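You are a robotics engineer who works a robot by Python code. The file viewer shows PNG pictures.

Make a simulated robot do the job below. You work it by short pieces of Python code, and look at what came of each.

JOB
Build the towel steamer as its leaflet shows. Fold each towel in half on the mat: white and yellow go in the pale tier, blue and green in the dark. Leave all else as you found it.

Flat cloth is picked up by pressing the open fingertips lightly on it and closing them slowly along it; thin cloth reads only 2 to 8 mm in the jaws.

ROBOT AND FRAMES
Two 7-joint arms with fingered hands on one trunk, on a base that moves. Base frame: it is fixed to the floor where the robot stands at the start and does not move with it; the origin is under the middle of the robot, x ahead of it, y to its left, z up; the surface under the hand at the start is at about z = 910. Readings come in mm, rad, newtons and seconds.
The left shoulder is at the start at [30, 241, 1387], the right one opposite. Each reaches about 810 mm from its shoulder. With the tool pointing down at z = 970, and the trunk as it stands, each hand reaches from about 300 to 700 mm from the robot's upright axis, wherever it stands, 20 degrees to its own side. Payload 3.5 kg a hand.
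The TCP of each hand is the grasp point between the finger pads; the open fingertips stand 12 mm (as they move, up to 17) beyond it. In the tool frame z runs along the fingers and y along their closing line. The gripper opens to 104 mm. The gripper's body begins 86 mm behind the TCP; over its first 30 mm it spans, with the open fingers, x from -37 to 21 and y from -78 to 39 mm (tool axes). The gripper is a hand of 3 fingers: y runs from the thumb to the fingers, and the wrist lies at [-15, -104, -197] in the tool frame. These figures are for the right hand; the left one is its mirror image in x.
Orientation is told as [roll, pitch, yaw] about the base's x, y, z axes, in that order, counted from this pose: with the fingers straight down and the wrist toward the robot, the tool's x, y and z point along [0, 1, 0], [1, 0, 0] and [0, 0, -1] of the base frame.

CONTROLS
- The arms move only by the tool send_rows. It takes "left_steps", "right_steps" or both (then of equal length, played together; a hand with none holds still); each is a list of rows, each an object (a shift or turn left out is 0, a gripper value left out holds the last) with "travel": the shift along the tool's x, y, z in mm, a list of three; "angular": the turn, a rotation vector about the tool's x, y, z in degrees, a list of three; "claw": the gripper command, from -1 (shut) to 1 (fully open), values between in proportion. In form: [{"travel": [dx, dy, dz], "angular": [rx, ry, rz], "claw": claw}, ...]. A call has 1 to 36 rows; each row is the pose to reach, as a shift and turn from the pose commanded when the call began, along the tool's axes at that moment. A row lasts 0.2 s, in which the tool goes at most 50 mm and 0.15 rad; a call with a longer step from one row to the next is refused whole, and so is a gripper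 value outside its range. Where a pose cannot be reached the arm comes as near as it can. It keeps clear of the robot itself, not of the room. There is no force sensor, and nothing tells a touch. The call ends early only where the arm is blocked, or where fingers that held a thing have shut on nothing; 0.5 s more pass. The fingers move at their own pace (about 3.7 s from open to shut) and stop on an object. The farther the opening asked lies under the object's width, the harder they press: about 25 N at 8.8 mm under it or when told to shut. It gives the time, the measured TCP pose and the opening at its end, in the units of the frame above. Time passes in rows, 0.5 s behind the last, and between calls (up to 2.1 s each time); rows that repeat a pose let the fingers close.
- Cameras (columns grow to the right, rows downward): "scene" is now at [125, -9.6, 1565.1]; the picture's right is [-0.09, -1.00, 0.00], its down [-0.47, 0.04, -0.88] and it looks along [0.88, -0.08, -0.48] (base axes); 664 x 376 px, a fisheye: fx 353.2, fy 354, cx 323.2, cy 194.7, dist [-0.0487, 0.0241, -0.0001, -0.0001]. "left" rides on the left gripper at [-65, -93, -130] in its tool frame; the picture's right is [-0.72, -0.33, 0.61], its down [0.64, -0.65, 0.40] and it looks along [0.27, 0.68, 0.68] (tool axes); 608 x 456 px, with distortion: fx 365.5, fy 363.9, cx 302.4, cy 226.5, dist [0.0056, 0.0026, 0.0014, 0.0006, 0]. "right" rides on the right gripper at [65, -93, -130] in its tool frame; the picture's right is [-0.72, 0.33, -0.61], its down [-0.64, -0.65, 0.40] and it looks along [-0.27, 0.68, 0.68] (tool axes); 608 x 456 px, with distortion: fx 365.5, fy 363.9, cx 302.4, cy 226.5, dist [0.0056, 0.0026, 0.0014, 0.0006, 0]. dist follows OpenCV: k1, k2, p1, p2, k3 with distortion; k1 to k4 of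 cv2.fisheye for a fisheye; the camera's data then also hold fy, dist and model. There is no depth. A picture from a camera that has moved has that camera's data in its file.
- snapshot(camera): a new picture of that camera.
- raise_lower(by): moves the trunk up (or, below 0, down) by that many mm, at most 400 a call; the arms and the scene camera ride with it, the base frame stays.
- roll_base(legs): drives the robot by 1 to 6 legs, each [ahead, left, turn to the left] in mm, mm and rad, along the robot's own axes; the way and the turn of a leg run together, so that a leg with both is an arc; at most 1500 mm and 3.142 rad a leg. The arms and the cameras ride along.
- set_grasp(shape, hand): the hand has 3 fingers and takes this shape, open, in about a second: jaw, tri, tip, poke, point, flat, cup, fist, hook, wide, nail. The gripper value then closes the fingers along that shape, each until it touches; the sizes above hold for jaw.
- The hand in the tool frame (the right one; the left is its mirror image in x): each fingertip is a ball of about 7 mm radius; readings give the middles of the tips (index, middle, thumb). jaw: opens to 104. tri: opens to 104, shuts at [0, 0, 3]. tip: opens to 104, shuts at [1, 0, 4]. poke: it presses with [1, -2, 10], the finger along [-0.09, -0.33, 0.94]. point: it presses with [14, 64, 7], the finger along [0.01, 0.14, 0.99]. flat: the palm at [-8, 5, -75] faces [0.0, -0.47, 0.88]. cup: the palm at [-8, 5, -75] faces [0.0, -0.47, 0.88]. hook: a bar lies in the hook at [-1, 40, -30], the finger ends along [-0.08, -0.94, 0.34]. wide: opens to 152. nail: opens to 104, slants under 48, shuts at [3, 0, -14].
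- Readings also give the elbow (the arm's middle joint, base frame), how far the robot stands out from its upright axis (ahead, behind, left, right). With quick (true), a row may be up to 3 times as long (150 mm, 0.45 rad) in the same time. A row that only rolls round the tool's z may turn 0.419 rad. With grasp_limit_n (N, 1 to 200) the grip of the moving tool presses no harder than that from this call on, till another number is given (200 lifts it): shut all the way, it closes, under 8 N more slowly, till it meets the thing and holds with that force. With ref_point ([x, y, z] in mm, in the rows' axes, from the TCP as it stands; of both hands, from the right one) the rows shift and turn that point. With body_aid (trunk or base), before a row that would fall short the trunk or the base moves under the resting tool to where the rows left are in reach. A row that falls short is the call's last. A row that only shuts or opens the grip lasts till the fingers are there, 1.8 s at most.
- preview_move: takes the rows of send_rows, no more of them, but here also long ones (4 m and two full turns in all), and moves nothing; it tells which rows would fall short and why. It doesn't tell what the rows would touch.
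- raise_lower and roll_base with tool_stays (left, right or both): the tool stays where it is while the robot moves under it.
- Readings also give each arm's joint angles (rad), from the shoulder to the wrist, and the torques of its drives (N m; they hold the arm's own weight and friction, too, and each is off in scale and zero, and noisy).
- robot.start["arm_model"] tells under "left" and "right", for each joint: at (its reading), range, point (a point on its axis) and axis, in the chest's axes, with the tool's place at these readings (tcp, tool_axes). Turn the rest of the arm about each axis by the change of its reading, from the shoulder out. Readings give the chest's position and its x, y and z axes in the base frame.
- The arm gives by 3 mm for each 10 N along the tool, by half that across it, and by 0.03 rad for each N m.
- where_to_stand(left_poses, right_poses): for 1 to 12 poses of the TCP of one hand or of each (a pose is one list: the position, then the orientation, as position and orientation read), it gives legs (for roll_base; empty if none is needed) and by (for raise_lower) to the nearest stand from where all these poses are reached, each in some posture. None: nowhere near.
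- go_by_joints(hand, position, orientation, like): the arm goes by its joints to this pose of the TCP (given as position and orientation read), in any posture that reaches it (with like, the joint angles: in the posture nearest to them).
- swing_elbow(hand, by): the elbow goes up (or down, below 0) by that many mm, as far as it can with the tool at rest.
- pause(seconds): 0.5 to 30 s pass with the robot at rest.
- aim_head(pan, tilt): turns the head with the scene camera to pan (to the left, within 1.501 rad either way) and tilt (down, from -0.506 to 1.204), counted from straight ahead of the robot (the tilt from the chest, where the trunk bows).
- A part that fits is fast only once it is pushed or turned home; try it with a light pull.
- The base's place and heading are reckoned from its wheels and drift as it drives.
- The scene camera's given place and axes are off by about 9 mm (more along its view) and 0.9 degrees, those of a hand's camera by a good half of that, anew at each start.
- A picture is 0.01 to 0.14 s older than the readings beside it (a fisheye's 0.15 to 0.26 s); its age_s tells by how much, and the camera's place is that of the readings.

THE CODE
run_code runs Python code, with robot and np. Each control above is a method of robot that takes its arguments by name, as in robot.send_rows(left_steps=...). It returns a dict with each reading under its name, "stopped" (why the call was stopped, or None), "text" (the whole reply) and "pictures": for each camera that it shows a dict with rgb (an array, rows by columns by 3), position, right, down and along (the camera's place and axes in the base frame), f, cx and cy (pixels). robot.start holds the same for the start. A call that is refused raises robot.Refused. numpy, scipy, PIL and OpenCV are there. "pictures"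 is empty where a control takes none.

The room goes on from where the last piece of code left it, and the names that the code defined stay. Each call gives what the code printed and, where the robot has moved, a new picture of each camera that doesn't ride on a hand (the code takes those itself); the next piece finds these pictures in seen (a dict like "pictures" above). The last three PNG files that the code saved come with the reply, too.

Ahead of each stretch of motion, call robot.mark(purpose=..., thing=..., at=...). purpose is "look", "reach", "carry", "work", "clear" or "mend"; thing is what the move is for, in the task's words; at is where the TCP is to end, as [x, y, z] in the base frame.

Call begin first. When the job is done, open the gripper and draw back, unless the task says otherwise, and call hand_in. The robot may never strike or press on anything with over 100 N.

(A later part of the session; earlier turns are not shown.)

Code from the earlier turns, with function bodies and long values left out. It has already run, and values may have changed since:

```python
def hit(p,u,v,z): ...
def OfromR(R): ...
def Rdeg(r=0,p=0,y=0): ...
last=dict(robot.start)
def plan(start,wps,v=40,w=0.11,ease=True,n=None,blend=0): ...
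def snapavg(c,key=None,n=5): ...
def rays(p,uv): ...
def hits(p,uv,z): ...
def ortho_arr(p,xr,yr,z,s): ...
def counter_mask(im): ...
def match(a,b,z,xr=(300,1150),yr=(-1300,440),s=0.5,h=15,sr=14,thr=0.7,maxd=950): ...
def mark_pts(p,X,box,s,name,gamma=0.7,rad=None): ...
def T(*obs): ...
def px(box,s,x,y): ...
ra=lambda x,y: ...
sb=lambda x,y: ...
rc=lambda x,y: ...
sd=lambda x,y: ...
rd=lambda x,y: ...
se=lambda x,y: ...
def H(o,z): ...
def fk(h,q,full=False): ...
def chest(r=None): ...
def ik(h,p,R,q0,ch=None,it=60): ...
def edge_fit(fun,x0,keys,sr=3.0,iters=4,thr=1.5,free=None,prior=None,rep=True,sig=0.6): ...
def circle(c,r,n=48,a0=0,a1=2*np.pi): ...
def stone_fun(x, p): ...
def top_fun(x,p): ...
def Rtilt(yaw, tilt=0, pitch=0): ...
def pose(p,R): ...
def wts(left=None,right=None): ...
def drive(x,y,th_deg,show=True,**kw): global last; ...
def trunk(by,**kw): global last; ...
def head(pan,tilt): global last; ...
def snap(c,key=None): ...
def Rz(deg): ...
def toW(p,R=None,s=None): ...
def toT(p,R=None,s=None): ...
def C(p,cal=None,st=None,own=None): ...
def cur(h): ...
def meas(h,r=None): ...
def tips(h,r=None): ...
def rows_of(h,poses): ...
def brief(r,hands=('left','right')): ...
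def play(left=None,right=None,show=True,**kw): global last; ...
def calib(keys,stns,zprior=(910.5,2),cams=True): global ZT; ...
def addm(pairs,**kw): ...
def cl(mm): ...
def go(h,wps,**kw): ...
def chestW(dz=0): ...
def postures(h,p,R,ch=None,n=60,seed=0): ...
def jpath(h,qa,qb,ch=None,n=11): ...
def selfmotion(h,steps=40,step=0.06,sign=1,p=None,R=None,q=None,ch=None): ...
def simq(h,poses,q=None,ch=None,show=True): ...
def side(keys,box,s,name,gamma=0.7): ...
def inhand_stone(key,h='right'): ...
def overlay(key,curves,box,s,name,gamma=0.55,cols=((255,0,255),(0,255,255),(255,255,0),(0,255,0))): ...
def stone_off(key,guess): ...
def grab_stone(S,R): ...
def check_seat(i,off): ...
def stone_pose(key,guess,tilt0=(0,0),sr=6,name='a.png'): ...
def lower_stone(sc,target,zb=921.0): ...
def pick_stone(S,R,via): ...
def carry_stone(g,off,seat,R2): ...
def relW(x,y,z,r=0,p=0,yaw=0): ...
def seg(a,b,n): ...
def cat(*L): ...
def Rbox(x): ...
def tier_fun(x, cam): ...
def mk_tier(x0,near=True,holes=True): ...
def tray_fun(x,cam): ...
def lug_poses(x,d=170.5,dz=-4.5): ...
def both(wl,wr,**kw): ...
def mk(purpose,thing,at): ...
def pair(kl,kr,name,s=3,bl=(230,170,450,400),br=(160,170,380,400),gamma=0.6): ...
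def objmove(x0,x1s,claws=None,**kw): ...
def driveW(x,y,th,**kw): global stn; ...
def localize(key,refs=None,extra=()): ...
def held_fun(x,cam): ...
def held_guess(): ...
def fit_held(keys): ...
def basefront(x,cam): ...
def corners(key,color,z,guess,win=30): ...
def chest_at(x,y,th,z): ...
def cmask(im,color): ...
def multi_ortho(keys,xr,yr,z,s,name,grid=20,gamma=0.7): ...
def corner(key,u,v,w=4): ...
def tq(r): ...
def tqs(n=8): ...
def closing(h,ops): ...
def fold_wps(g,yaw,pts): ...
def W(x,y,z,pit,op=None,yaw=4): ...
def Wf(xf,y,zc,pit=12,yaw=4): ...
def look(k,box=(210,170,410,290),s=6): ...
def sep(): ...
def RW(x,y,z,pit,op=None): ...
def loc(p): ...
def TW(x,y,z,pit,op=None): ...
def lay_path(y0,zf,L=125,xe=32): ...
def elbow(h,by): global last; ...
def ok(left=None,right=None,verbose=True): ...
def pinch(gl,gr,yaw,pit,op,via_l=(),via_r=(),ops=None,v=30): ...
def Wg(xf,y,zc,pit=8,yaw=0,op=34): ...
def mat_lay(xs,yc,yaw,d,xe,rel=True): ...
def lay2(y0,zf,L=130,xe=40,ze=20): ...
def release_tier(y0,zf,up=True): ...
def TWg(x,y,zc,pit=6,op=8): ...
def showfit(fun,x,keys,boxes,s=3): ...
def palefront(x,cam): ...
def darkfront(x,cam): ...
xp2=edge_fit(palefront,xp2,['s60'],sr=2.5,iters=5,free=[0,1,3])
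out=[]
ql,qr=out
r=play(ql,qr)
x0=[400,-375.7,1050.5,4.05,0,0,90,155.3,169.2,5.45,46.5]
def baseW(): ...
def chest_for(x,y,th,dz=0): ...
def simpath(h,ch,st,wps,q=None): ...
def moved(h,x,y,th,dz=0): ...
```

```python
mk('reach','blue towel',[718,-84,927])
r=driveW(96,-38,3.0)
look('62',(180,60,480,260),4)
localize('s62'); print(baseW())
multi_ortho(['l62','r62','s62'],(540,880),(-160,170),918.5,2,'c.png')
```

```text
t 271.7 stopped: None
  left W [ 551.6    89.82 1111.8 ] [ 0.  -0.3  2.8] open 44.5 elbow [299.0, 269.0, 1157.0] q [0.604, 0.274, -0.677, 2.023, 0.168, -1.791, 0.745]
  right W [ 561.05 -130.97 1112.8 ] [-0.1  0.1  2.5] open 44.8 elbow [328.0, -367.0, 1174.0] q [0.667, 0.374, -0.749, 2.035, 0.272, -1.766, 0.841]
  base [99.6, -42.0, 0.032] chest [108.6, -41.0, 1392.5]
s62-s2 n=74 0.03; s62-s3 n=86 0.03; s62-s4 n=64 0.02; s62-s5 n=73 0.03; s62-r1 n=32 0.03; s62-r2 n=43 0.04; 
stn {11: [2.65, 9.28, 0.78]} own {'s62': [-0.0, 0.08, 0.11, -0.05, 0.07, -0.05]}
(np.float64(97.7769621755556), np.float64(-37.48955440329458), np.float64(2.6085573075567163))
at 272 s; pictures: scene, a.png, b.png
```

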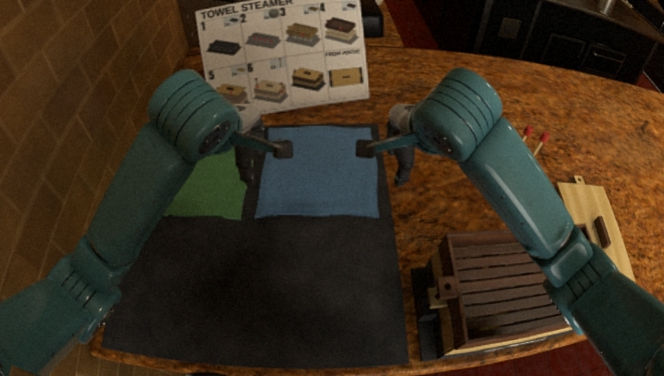

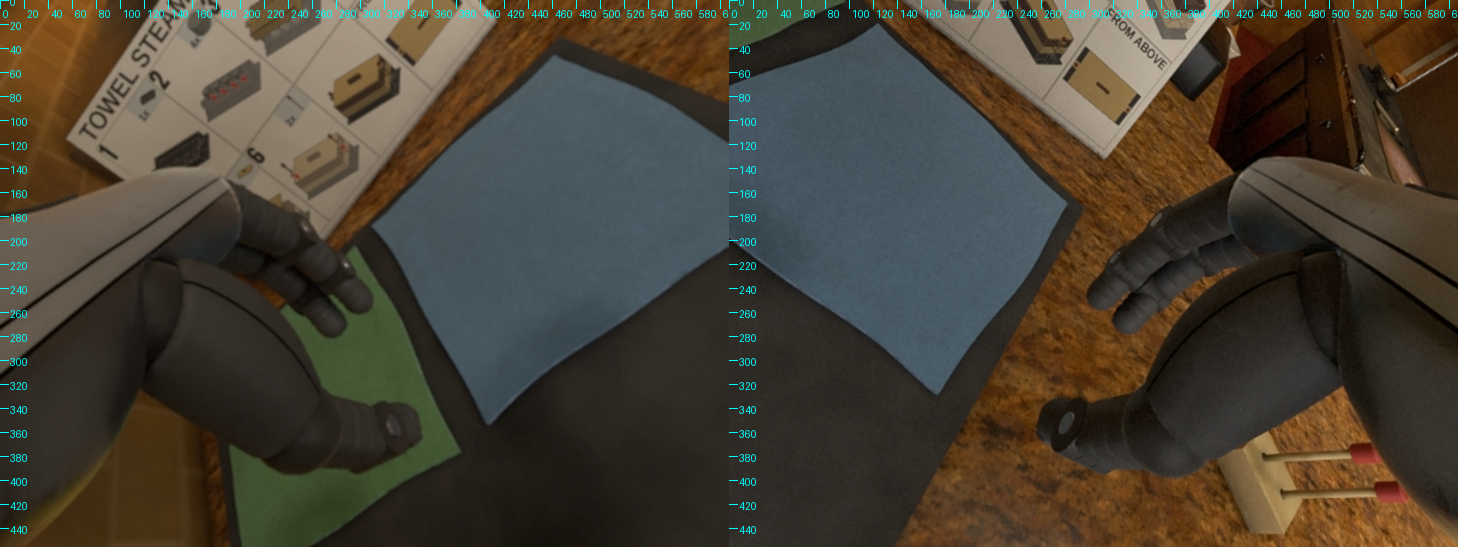

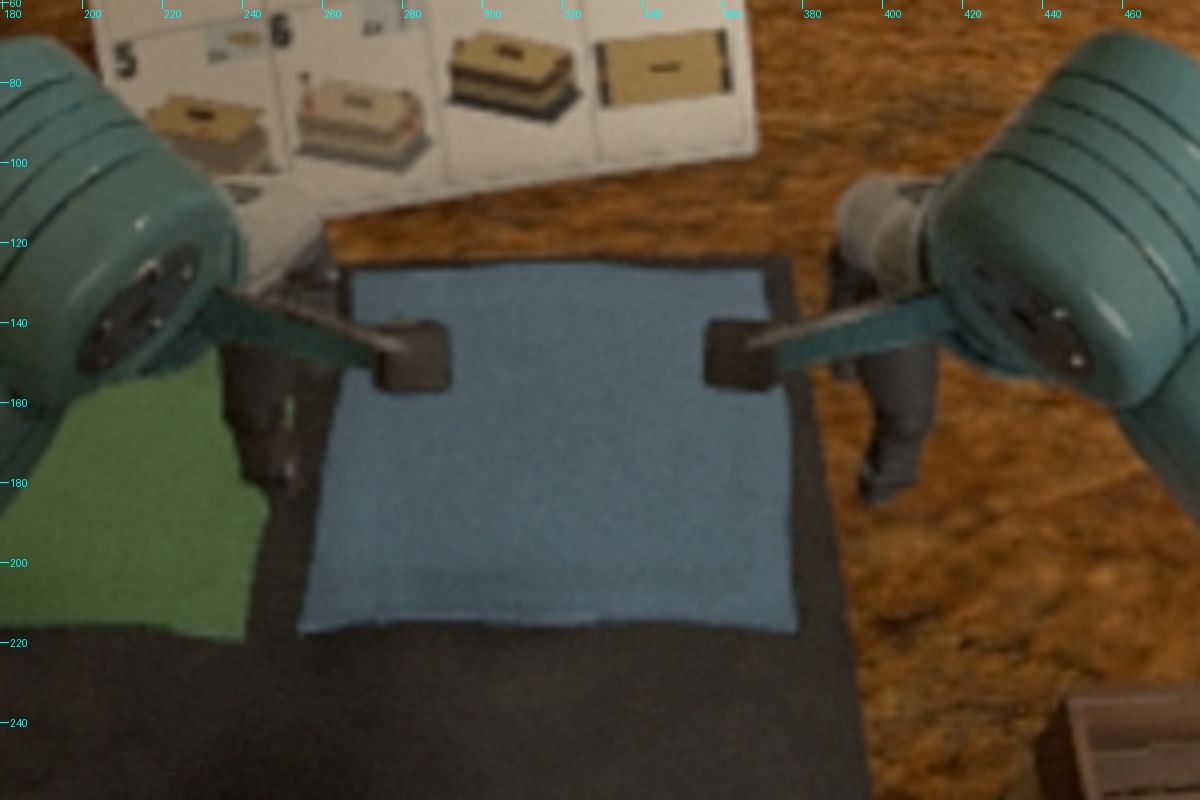

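```python
multi_ortho(['l62','r62','s62'],(540,880),(-160,170),918.5,2,'c.png')
for n,a in (('NL',(406,354)),('FL',(310,188)),('FR',(461,46))): print('l',n,hit(C('l62'),*a,918.5))
for n,a in (('NR',(173,329)),('FL',(124,20)),('FR',(282,170))): print('r',n,hit(C('r62'),*a,918.5))
print('green NR',hit(C('l62'),383,376,918.5),'FR',hit(C('l62'),296,206,918.5))
```

```text
l NL [571.8  119.76 918.5 ]
l FL [826.56 130.87 918.5 ]
l FR [ 841.34 -118.54  918.5 ]
r NR [ 585.08 -130.1   918.5 ]
r FL [826.55 130.15 918.5 ]
r FR [ 838.6  -119.82  918.5 ]
green NR [565.9  148.83 918.5 ] FR [817.36 160.94 918.5 ]
at 272 s; pictures: none, as the robot has not moved
```

View /tmp/c.png

```text
The path /tmp/c.png does not exist. Please provide a valid path.
```

```python
import os; print(os.getcwd())
multi_ortho(['l62','r62'],(550,870),(-160,170),918.5,2.5,'d.png')
```

```text
/workdir/runs/start0
at 272 s; pictures: d.png
```

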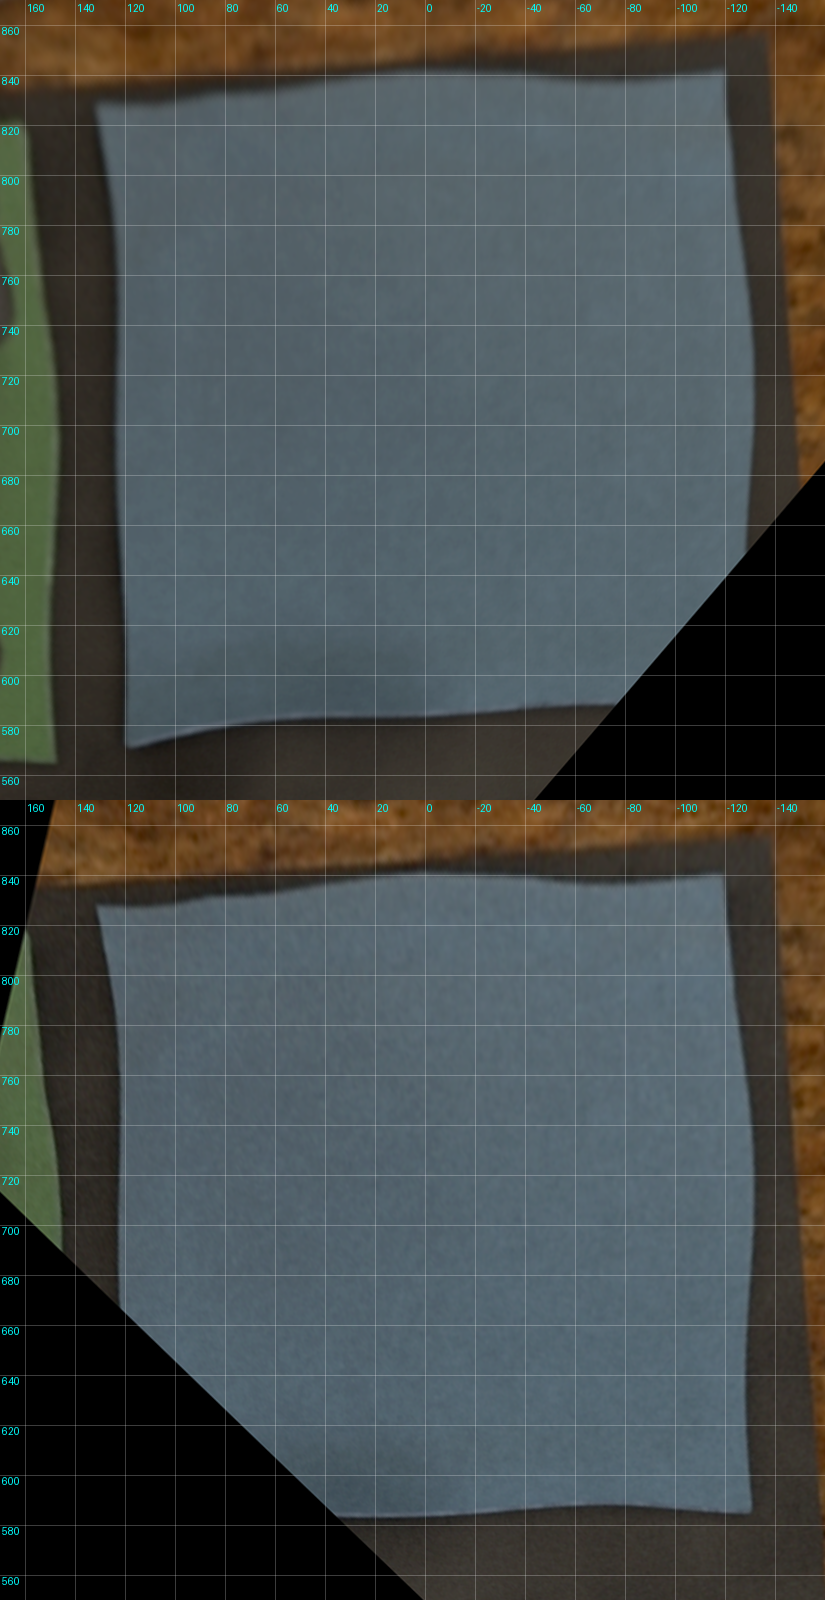

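```python
gl=[708,83,927.2]; gr=[720.5,-91,927.2]
mk('reach','blue towel',gr)
r=pinch(gl,gr,2.7,-0.6,44,via_l=[W(690,84,985,-0.6,44,2.7)],via_r=[W(702,-95,985,-0.6,44,2.7)],v=30)
look('63',(220,100,420,240),5)
multi_ortho(['l63','r63','s63'],(550,870),(-160,170),918.5,2,'d.png')
```

```text
left elbow wall gap 88 min z 1157
right elbow min z 1173 end [ 378. -230. 1213.]
t 276.7 stopped: None
  left W [708.22  82.08 928.9 ] [ 0.  -0.6  2.8] open 11.8 elbow [354.0, 179.9, 1200.0] q [0.834, -0.028, -0.71, 0.682, 0.106, -0.822, 0.637]
  right W [720.65 -90.47 928.3 ] [ 0.3 -0.9  2.6] open 12.5 elbow [379.0, -242.0, 1216.0] q [0.913, -0.03, -0.913, 0.59, 0.236, -0.763, 0.737]
  tq [14.21, -0.64, 1.7, 2.14, -0.35, 0.01, -0.09] [11.2, -1.32, 0.97, 3.49, -0.18, -0.27, -0.1]
[[-6.3, 10.4, 3.0], [12.0, 9.1, 1.9], [-1.0, -4.5, 0.0]] [[5.5, 11.3, 3.2], [-10.7, 11.7, 3.2], [0.0, -5.7, 0.1]]
at 277 s; pictures: scene, a.png, b.png, d.png
```

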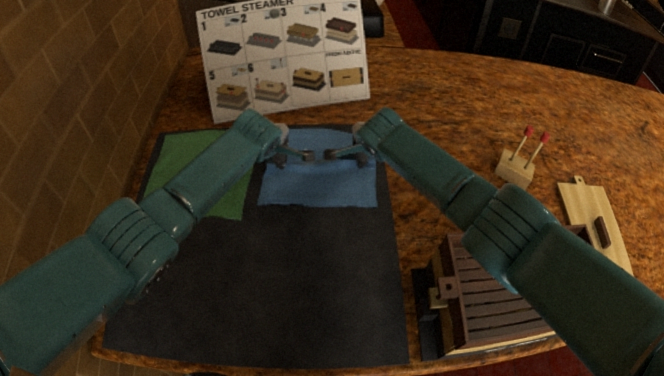

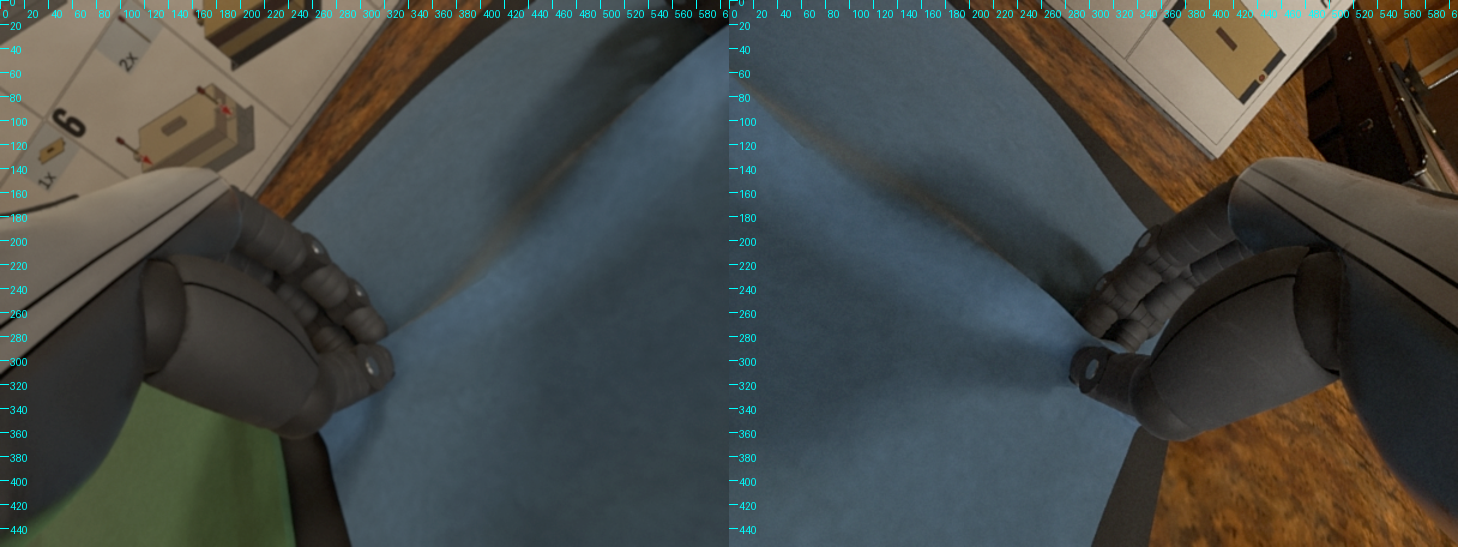

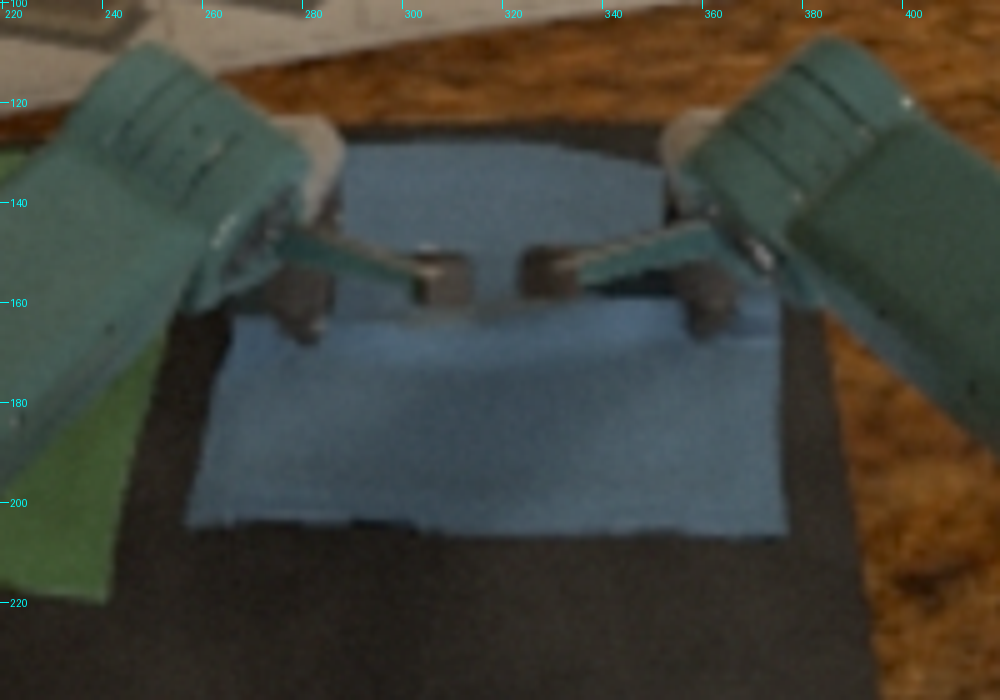

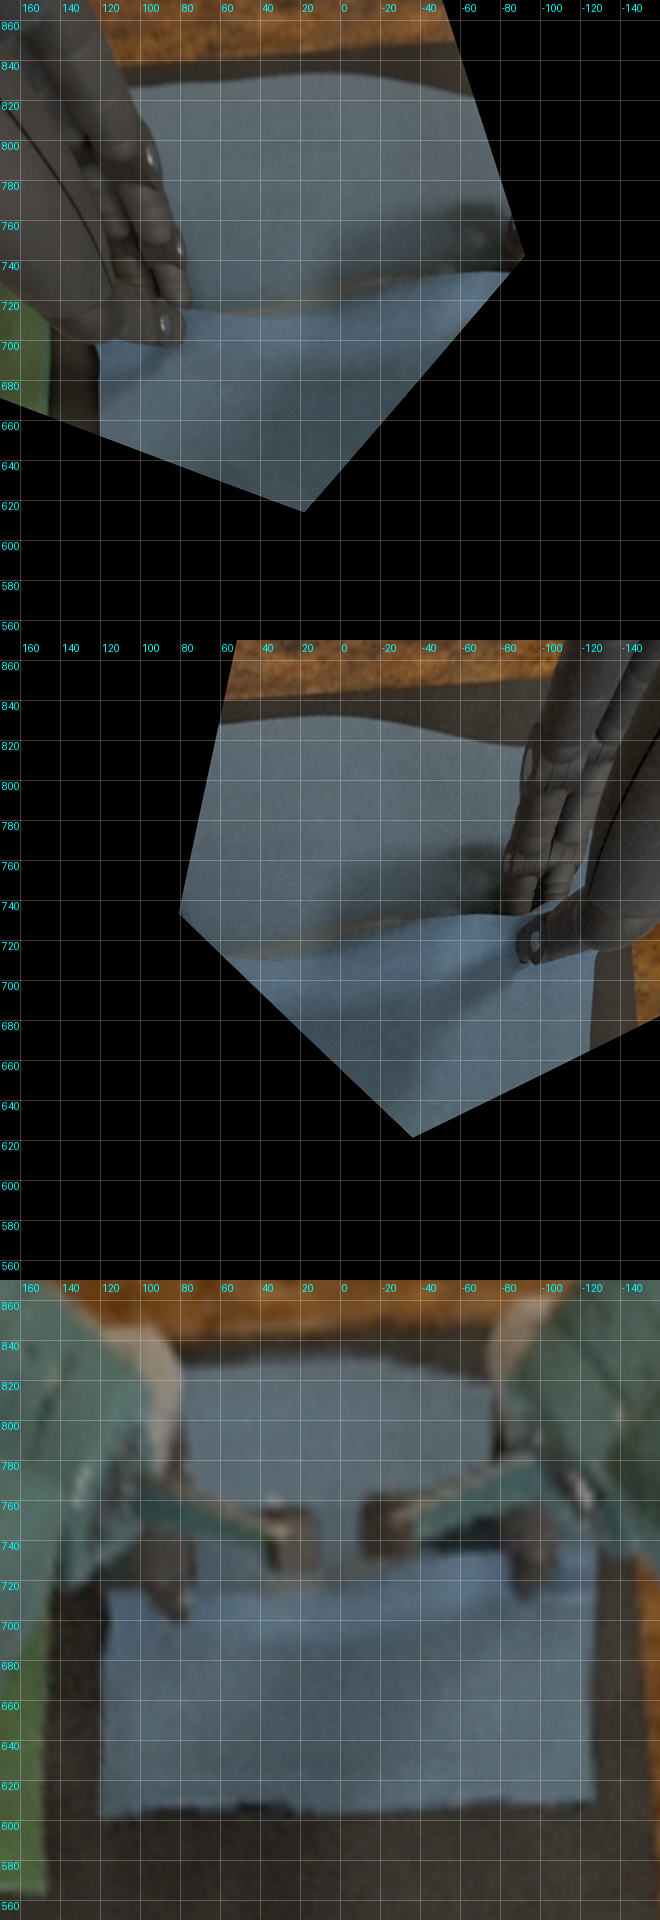

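```python
pl,Rl,_=cur('left'); pr,Rr,_=cur('right')
Q=Rz(2.7); yc=-12; xs=545
def pairW(x,y,z,pit,d=87,yaw=2.7):
    Q=Rz(yaw); o=np.array([x,y,z],float); return (o+Q@[0,d,0],Rdeg(0,pit,yaw)),(o+Q@[0,-d,0],Rdeg(0,pit,yaw))
a=pairW(672,-6,1020,-6); b=pairW(600,-9,1078,-11); c=pairW(xs,yc,1080,-14)
ql,qr=both([(pl+[0,0,20],Rl),a[0],b[0],c[0]],[(pr+[0,0,20],Rr),a[1],b[1],c[1]],v=18,blend=0.5)
ok(ql,qr)
mk('work','blue towel',qr[-1][0])
r=play(ql,qr); tq(r); print(r['left_fingertips'],r['right_fingertips'])
look('64',(200,80,460,260),4)
```

```text
left elbow wall gap 79 min z 1126
right elbow min z 1154 end [ 301. -366. 1154.]
t 280.6 stopped: None
  left W [ 540.69   75.11 1080.  ] [ -0.  -13.7   2.8] open 8.0 elbow [246.0, 279.0, 1127.0] q [0.407, 0.319, -0.794, 2.119, -0.155, -1.55, 0.838]
  right W [ 548.75  -99.19 1079.8 ] [  0.2 -13.9   2.5] open 9.0 elbow [298.0, -373.0, 1153.0] q [0.557, 0.405, -0.974, 2.103, -0.08, -1.574, 1.028]
  tq [10.16, -1.19, 3.25, 3.77, -0.52, 0.46, 0.0] [8.29, -1.44, 2.99, 4.44, -0.65, 0.28, -0.04]
[[-6.3, 10.4, 3.0], [10.7, 6.6, 1.6], [-1.0, -4.5, 0.0]] [[6.0, 9.9, 2.4], [-9.1, 9.6, 3.0], [-1.1, -5.3, 1.5]]
at 282 s; pictures: scene, a.png, b.png
```

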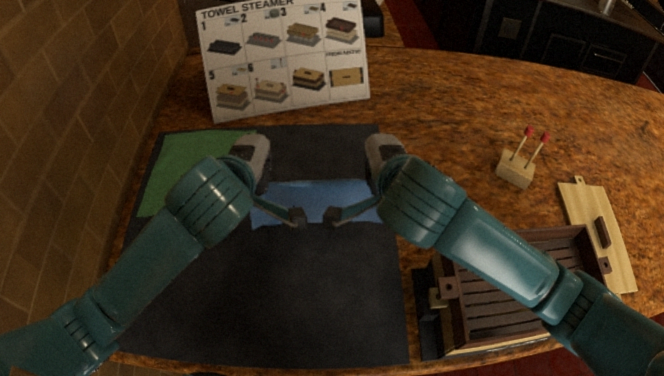

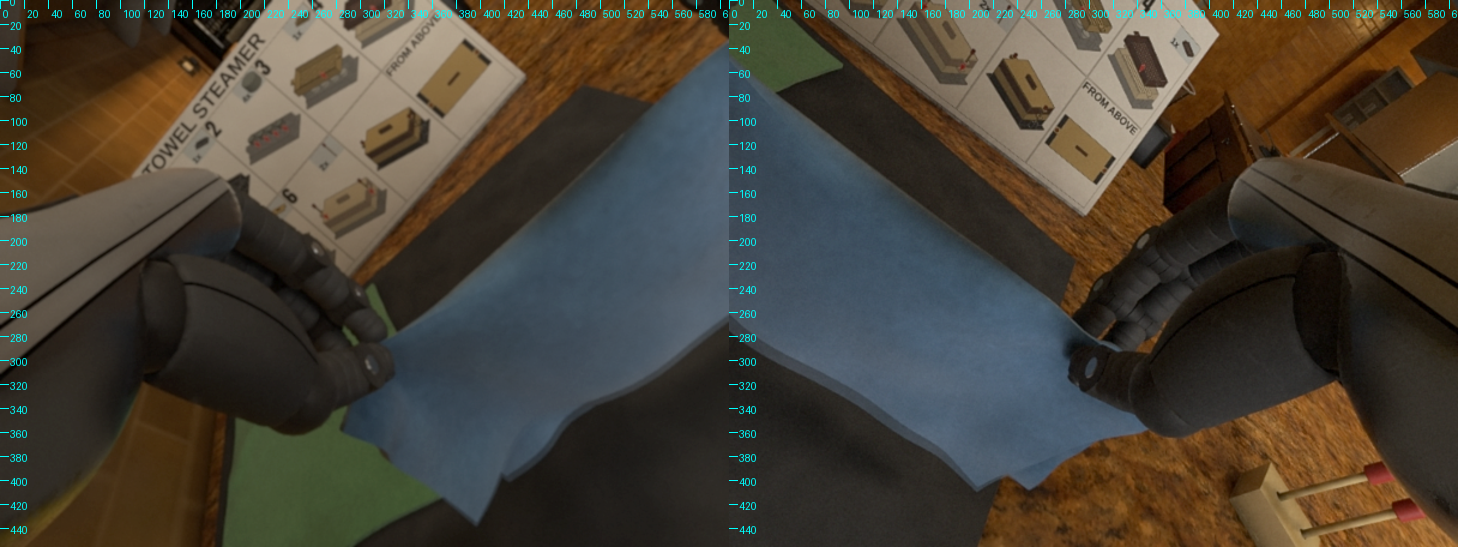

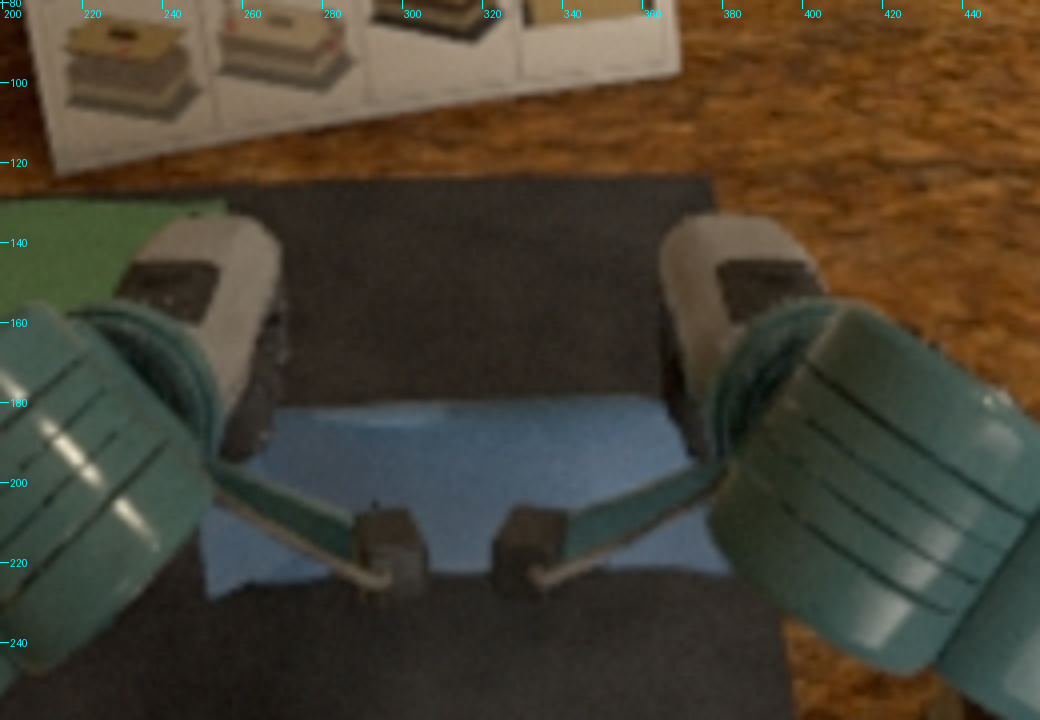

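```python
ql,qr=mat_lay(545,-10,2.7,87,700)
ok(ql,qr)
mk('work','blue towel',[704,-90,941])
r=play(ql,qr); tq(r)
look('65',(220,120,420,260),5)
multi_ortho(['l65','r65','s65'],(530,760),(-160,170),922,2.7,'d.png')
```

```text
left elbow wall gap 73 min z 1126
right elbow min z 1150 end [ 381. -270. 1212.]
t 287.9 stopped: None
  left W [681.49  83.52 979.2 ] [0.1 6.6 2.7] open 33.9 elbow [352.0, 206.0, 1197.0] q [0.822, 0.058, -0.703, 0.995, 0.232, -1.176, 0.588]
  right W [689.64 -89.99 979.8 ] [0.2 6.4 2.6] open 31.4 elbow [378.0, -277.0, 1211.0] q [0.894, 0.086, -0.883, 0.967, 0.344, -1.141, 0.7]
  tq [16.09, -2.89, 2.63, 3.55, -0.15, 0.41, -0.13] [12.64, -1.59, 2.23, 4.79, -0.34, 0.25, 0.02]
at 288 s; pictures: scene, a.png, b.png, d.png
```

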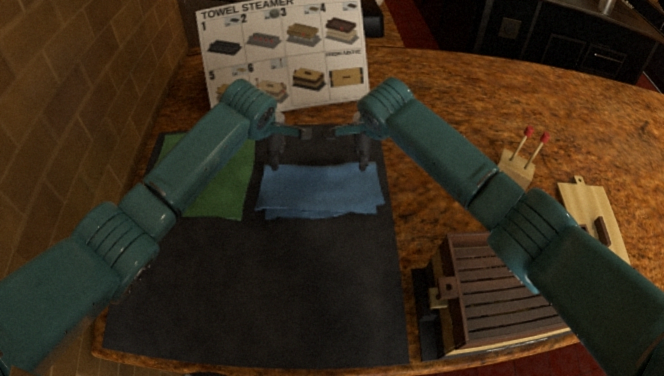

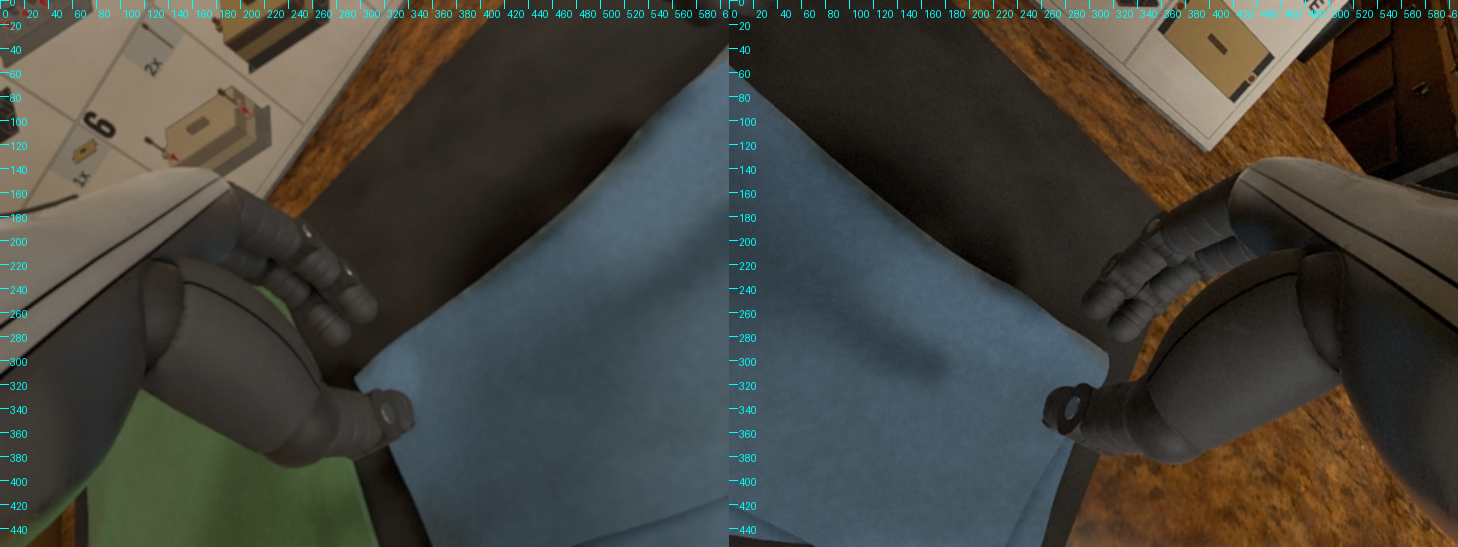

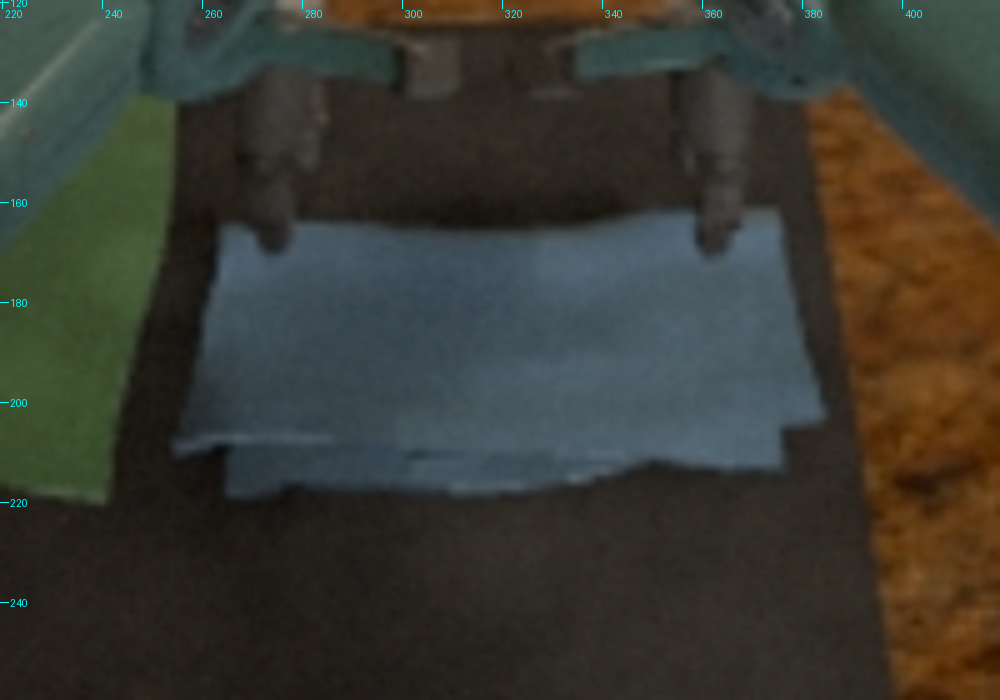

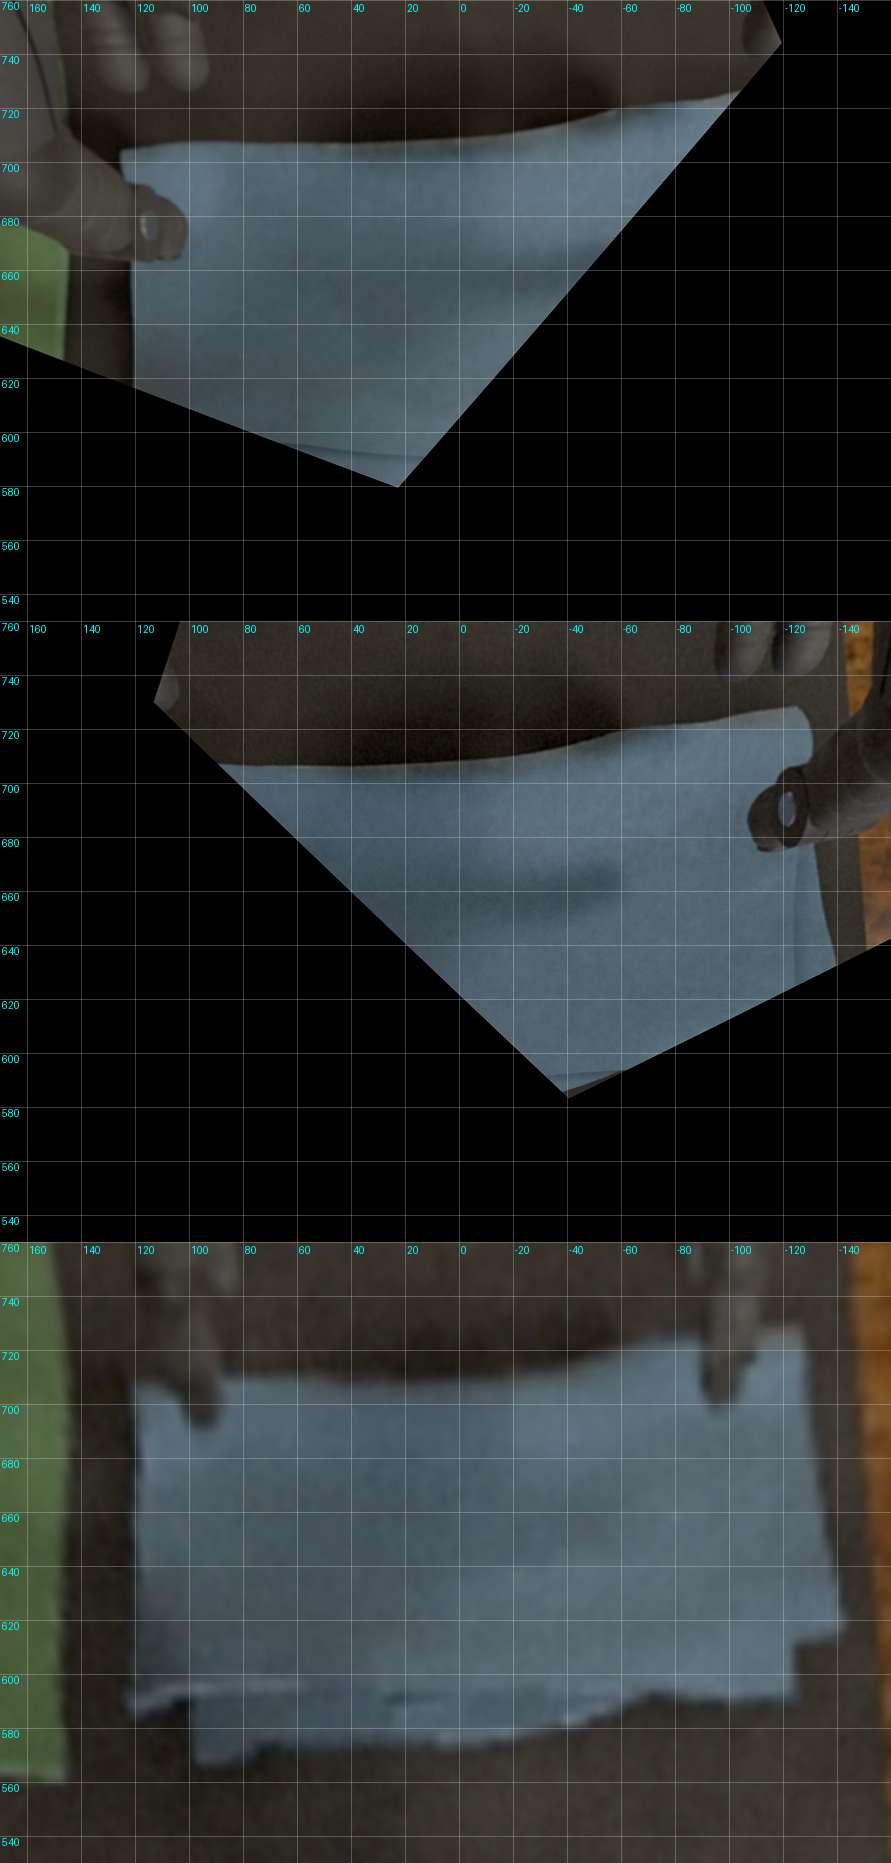

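```python
def drag2(al,bl,ar,br,zc=928,yaw=2.7,up=None,v=7):
    ql,qr=both([Wg(al[0]+2,al[1],zc+18,8,yaw),Wg(al[0],al[1],zc+6,8,yaw)],[Wg(ar[0]+2,ar[1],zc+18,8,yaw),Wg(ar[0],ar[1],zc+6,8,yaw)],v=25,blend=0.4)
    n=int(max(np.hypot(*np.subtract(bl,al)),np.hypot(*np.subtract(br,ar)))/v)+3
    out=[]
    for i,(q,a,b) in enumerate(((ql,al,bl),(qr,ar,br))):
        q+=[Wg(a[0],a[1],z,8,yaw) for z in (zc+2,zc,zc)]
        q+=plan(q[-1],[Wg(b[0],b[1],zc,8,yaw)],v=v,n=n); q+=[q[-1]]
        q+=plan(q[-1],[Wg(b[0],b[1],zc+17,8,yaw),up[i]],v=25,blend=0.4,n=5)
    return ql,qr
ql,qr=drag2((632,88),(603,66),(622,-84),(633,-107),up=[W(668,72,982,6.5,34,6),W(686,-102,982,6.5,34,6)])
ok(ql,qr)
mk('work','blue towel',Wg(633,-107,928)[0])
r=play(ql,qr); tq(r)
look('66',(220,120,420,260),5)
multi_ortho(['l66','r66','s66'],(530,760),(-170,160),922,2.7,'d.png')
```

```text
left elbow wall gap 119 min z 1138
right elbow min z 1160 end [ 377. -285. 1208.]
t 293.1 stopped: None
  left W [667.55  71.53 982.4 ] [0.  6.6 5.9] open 34.9 elbow [344.0, 203.0, 1187.0] q [0.782, 0.051, -0.707, 1.087, 0.169, -1.251, 0.681]
  right W [ 685.7  -102.04  982.4 ] [0.2 6.5 6. ] open 33.3 elbow [376.0, -294.0, 1207.0] q [0.878, 0.141, -0.885, 1.042, 0.393, -1.147, 0.637]
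  tq [14.58, -1.69, 2.33, 4.24, -0.3, 0.5, -0.03] [13.05, -1.91, 2.35, 4.42, -0.34, 0.41, 0.05]
at 293 s; pictures: scene, a.png, b.png, d.png
```

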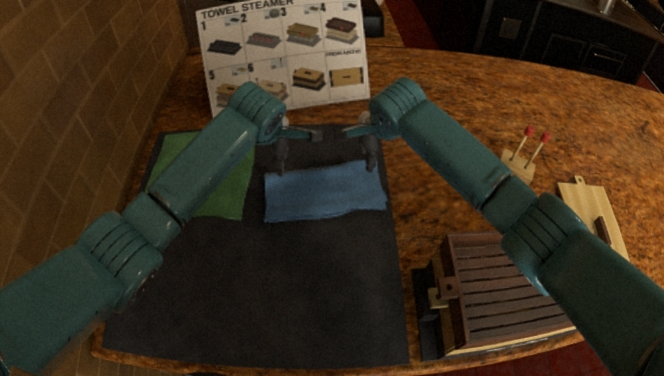

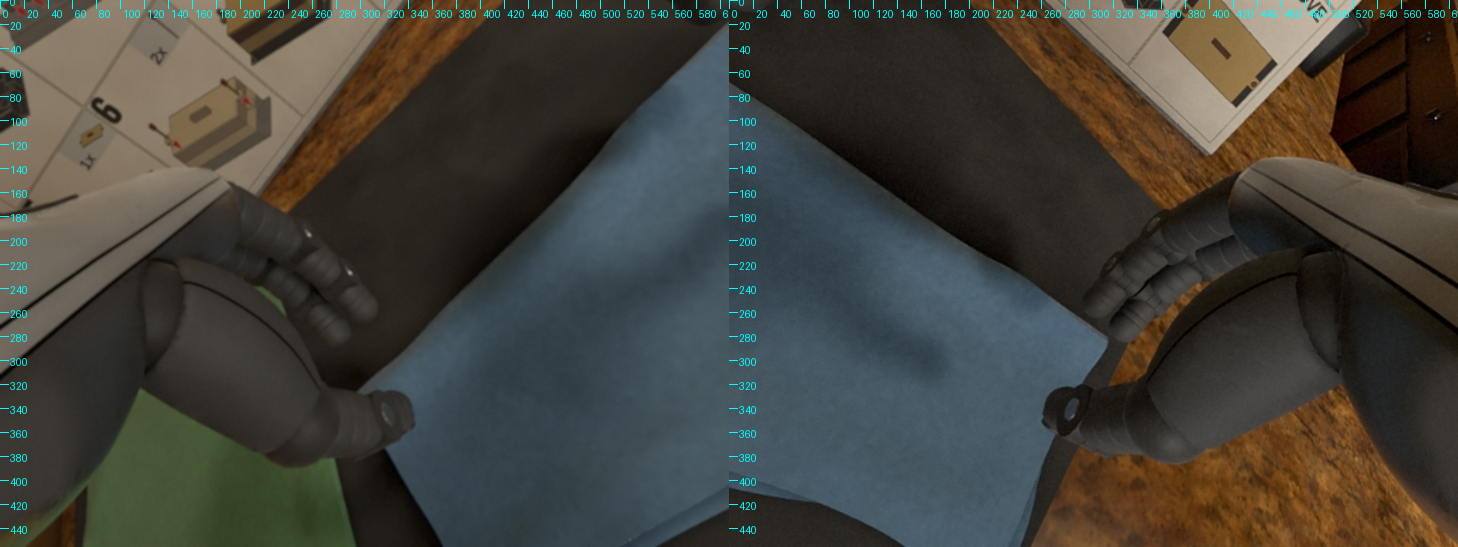

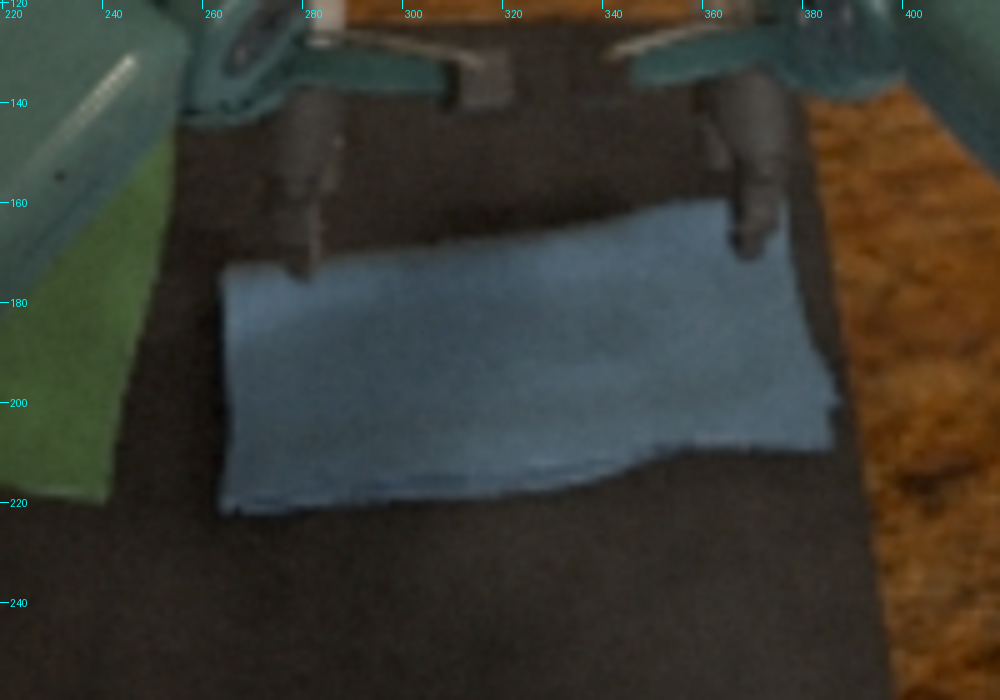

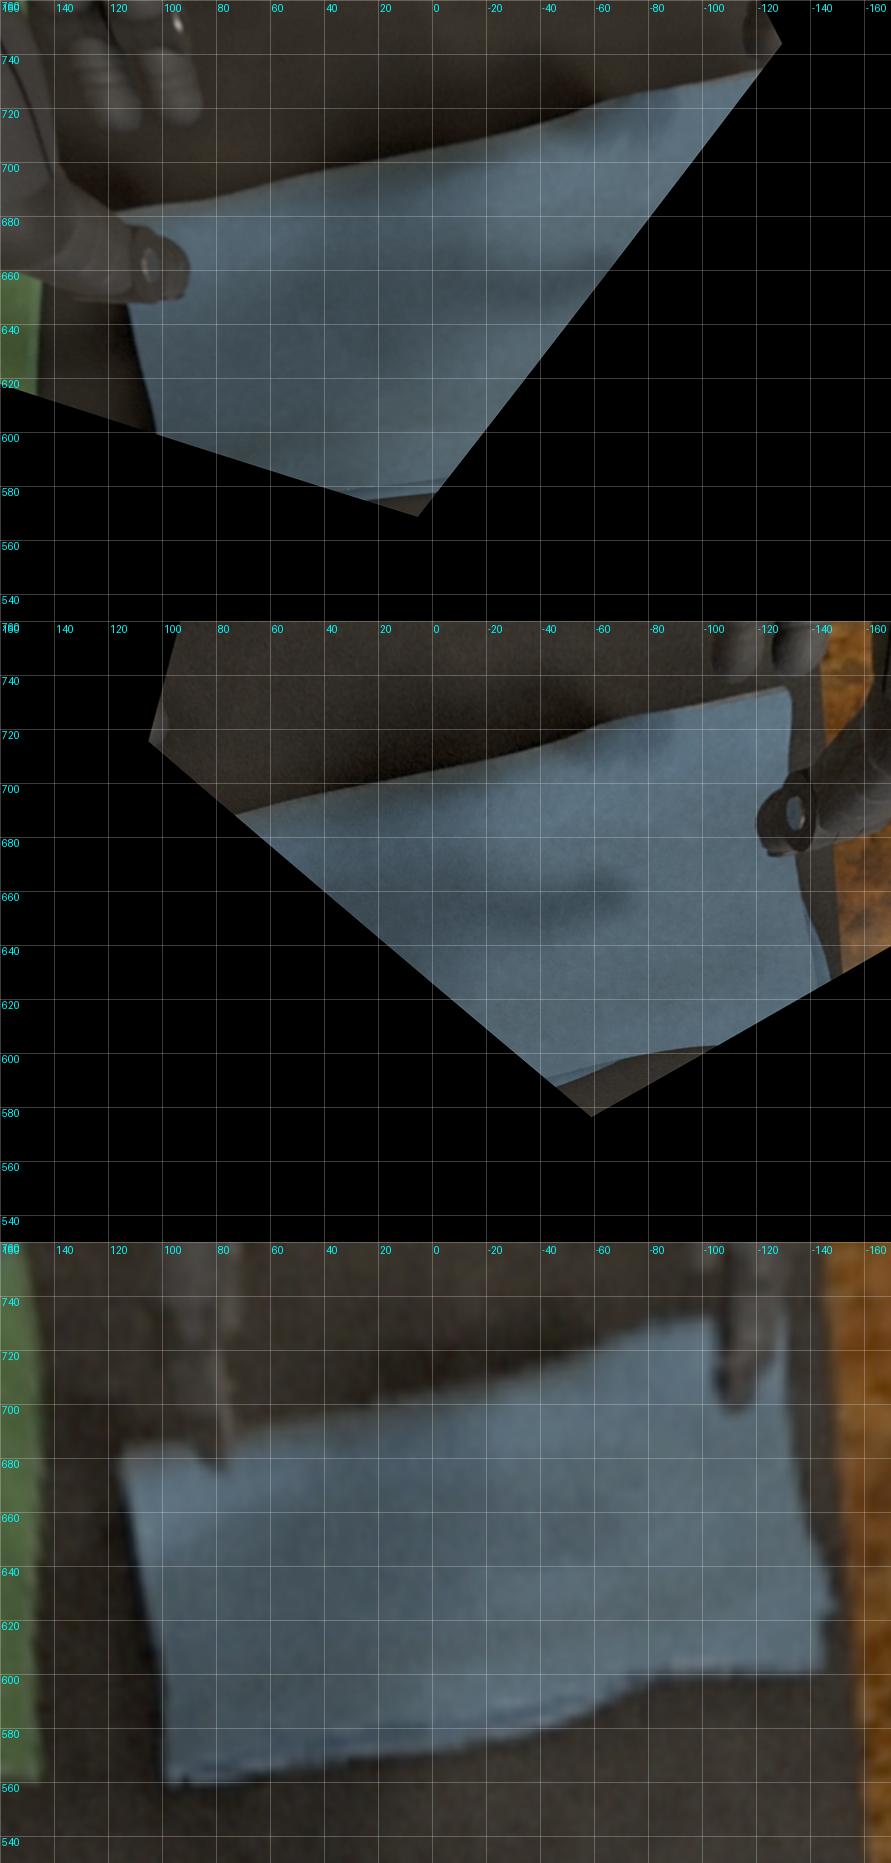

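```python
gl=[669.5,74.4,929]; gr=[711.4,-95.0,929]
mk('reach','blue towel',gr)
r=pinch(gl,gr,12,6.5,34,ops=[28,22,14,0,0],v=18)
look('67',(220,120,420,260),5)
```

```text
left elbow wall gap 158 min z 1185
right elbow min z 1208 end [ 392. -226. 1235.]
t 297.1 stopped: None
  left W [669.92  74.36 930.1 ] [ 0.   6.6 11.8] open 12.2 elbow [343.0, 182.0, 1187.0] q [0.777, -0.019, -0.71, 0.853, 0.079, -1.091, 0.798]
  right W [711.51 -94.59 930.1 ] [ 0.   6.2 12.1] open 12.5 elbow [393.0, -237.0, 1238.0] q [1.005, -0.038, -0.99, 0.457, 0.595, -0.764, 0.377]
  tq [14.28, -2.58, 2.11, 3.32, -0.11, 0.21, -0.03] [12.11, -2.15, 0.93, 3.14, -0.11, -0.09, -0.03]
[[-6.6, 9.4, 3.7], [10.8, 10.2, 2.6], [-2.6, -6.1, 0.2]] [[5.0, 11.3, 2.8], [-11.1, 9.2, 2.6], [1.6, -6.1, 0.6]]
at 297 s; pictures: scene, a.png, b.png
```

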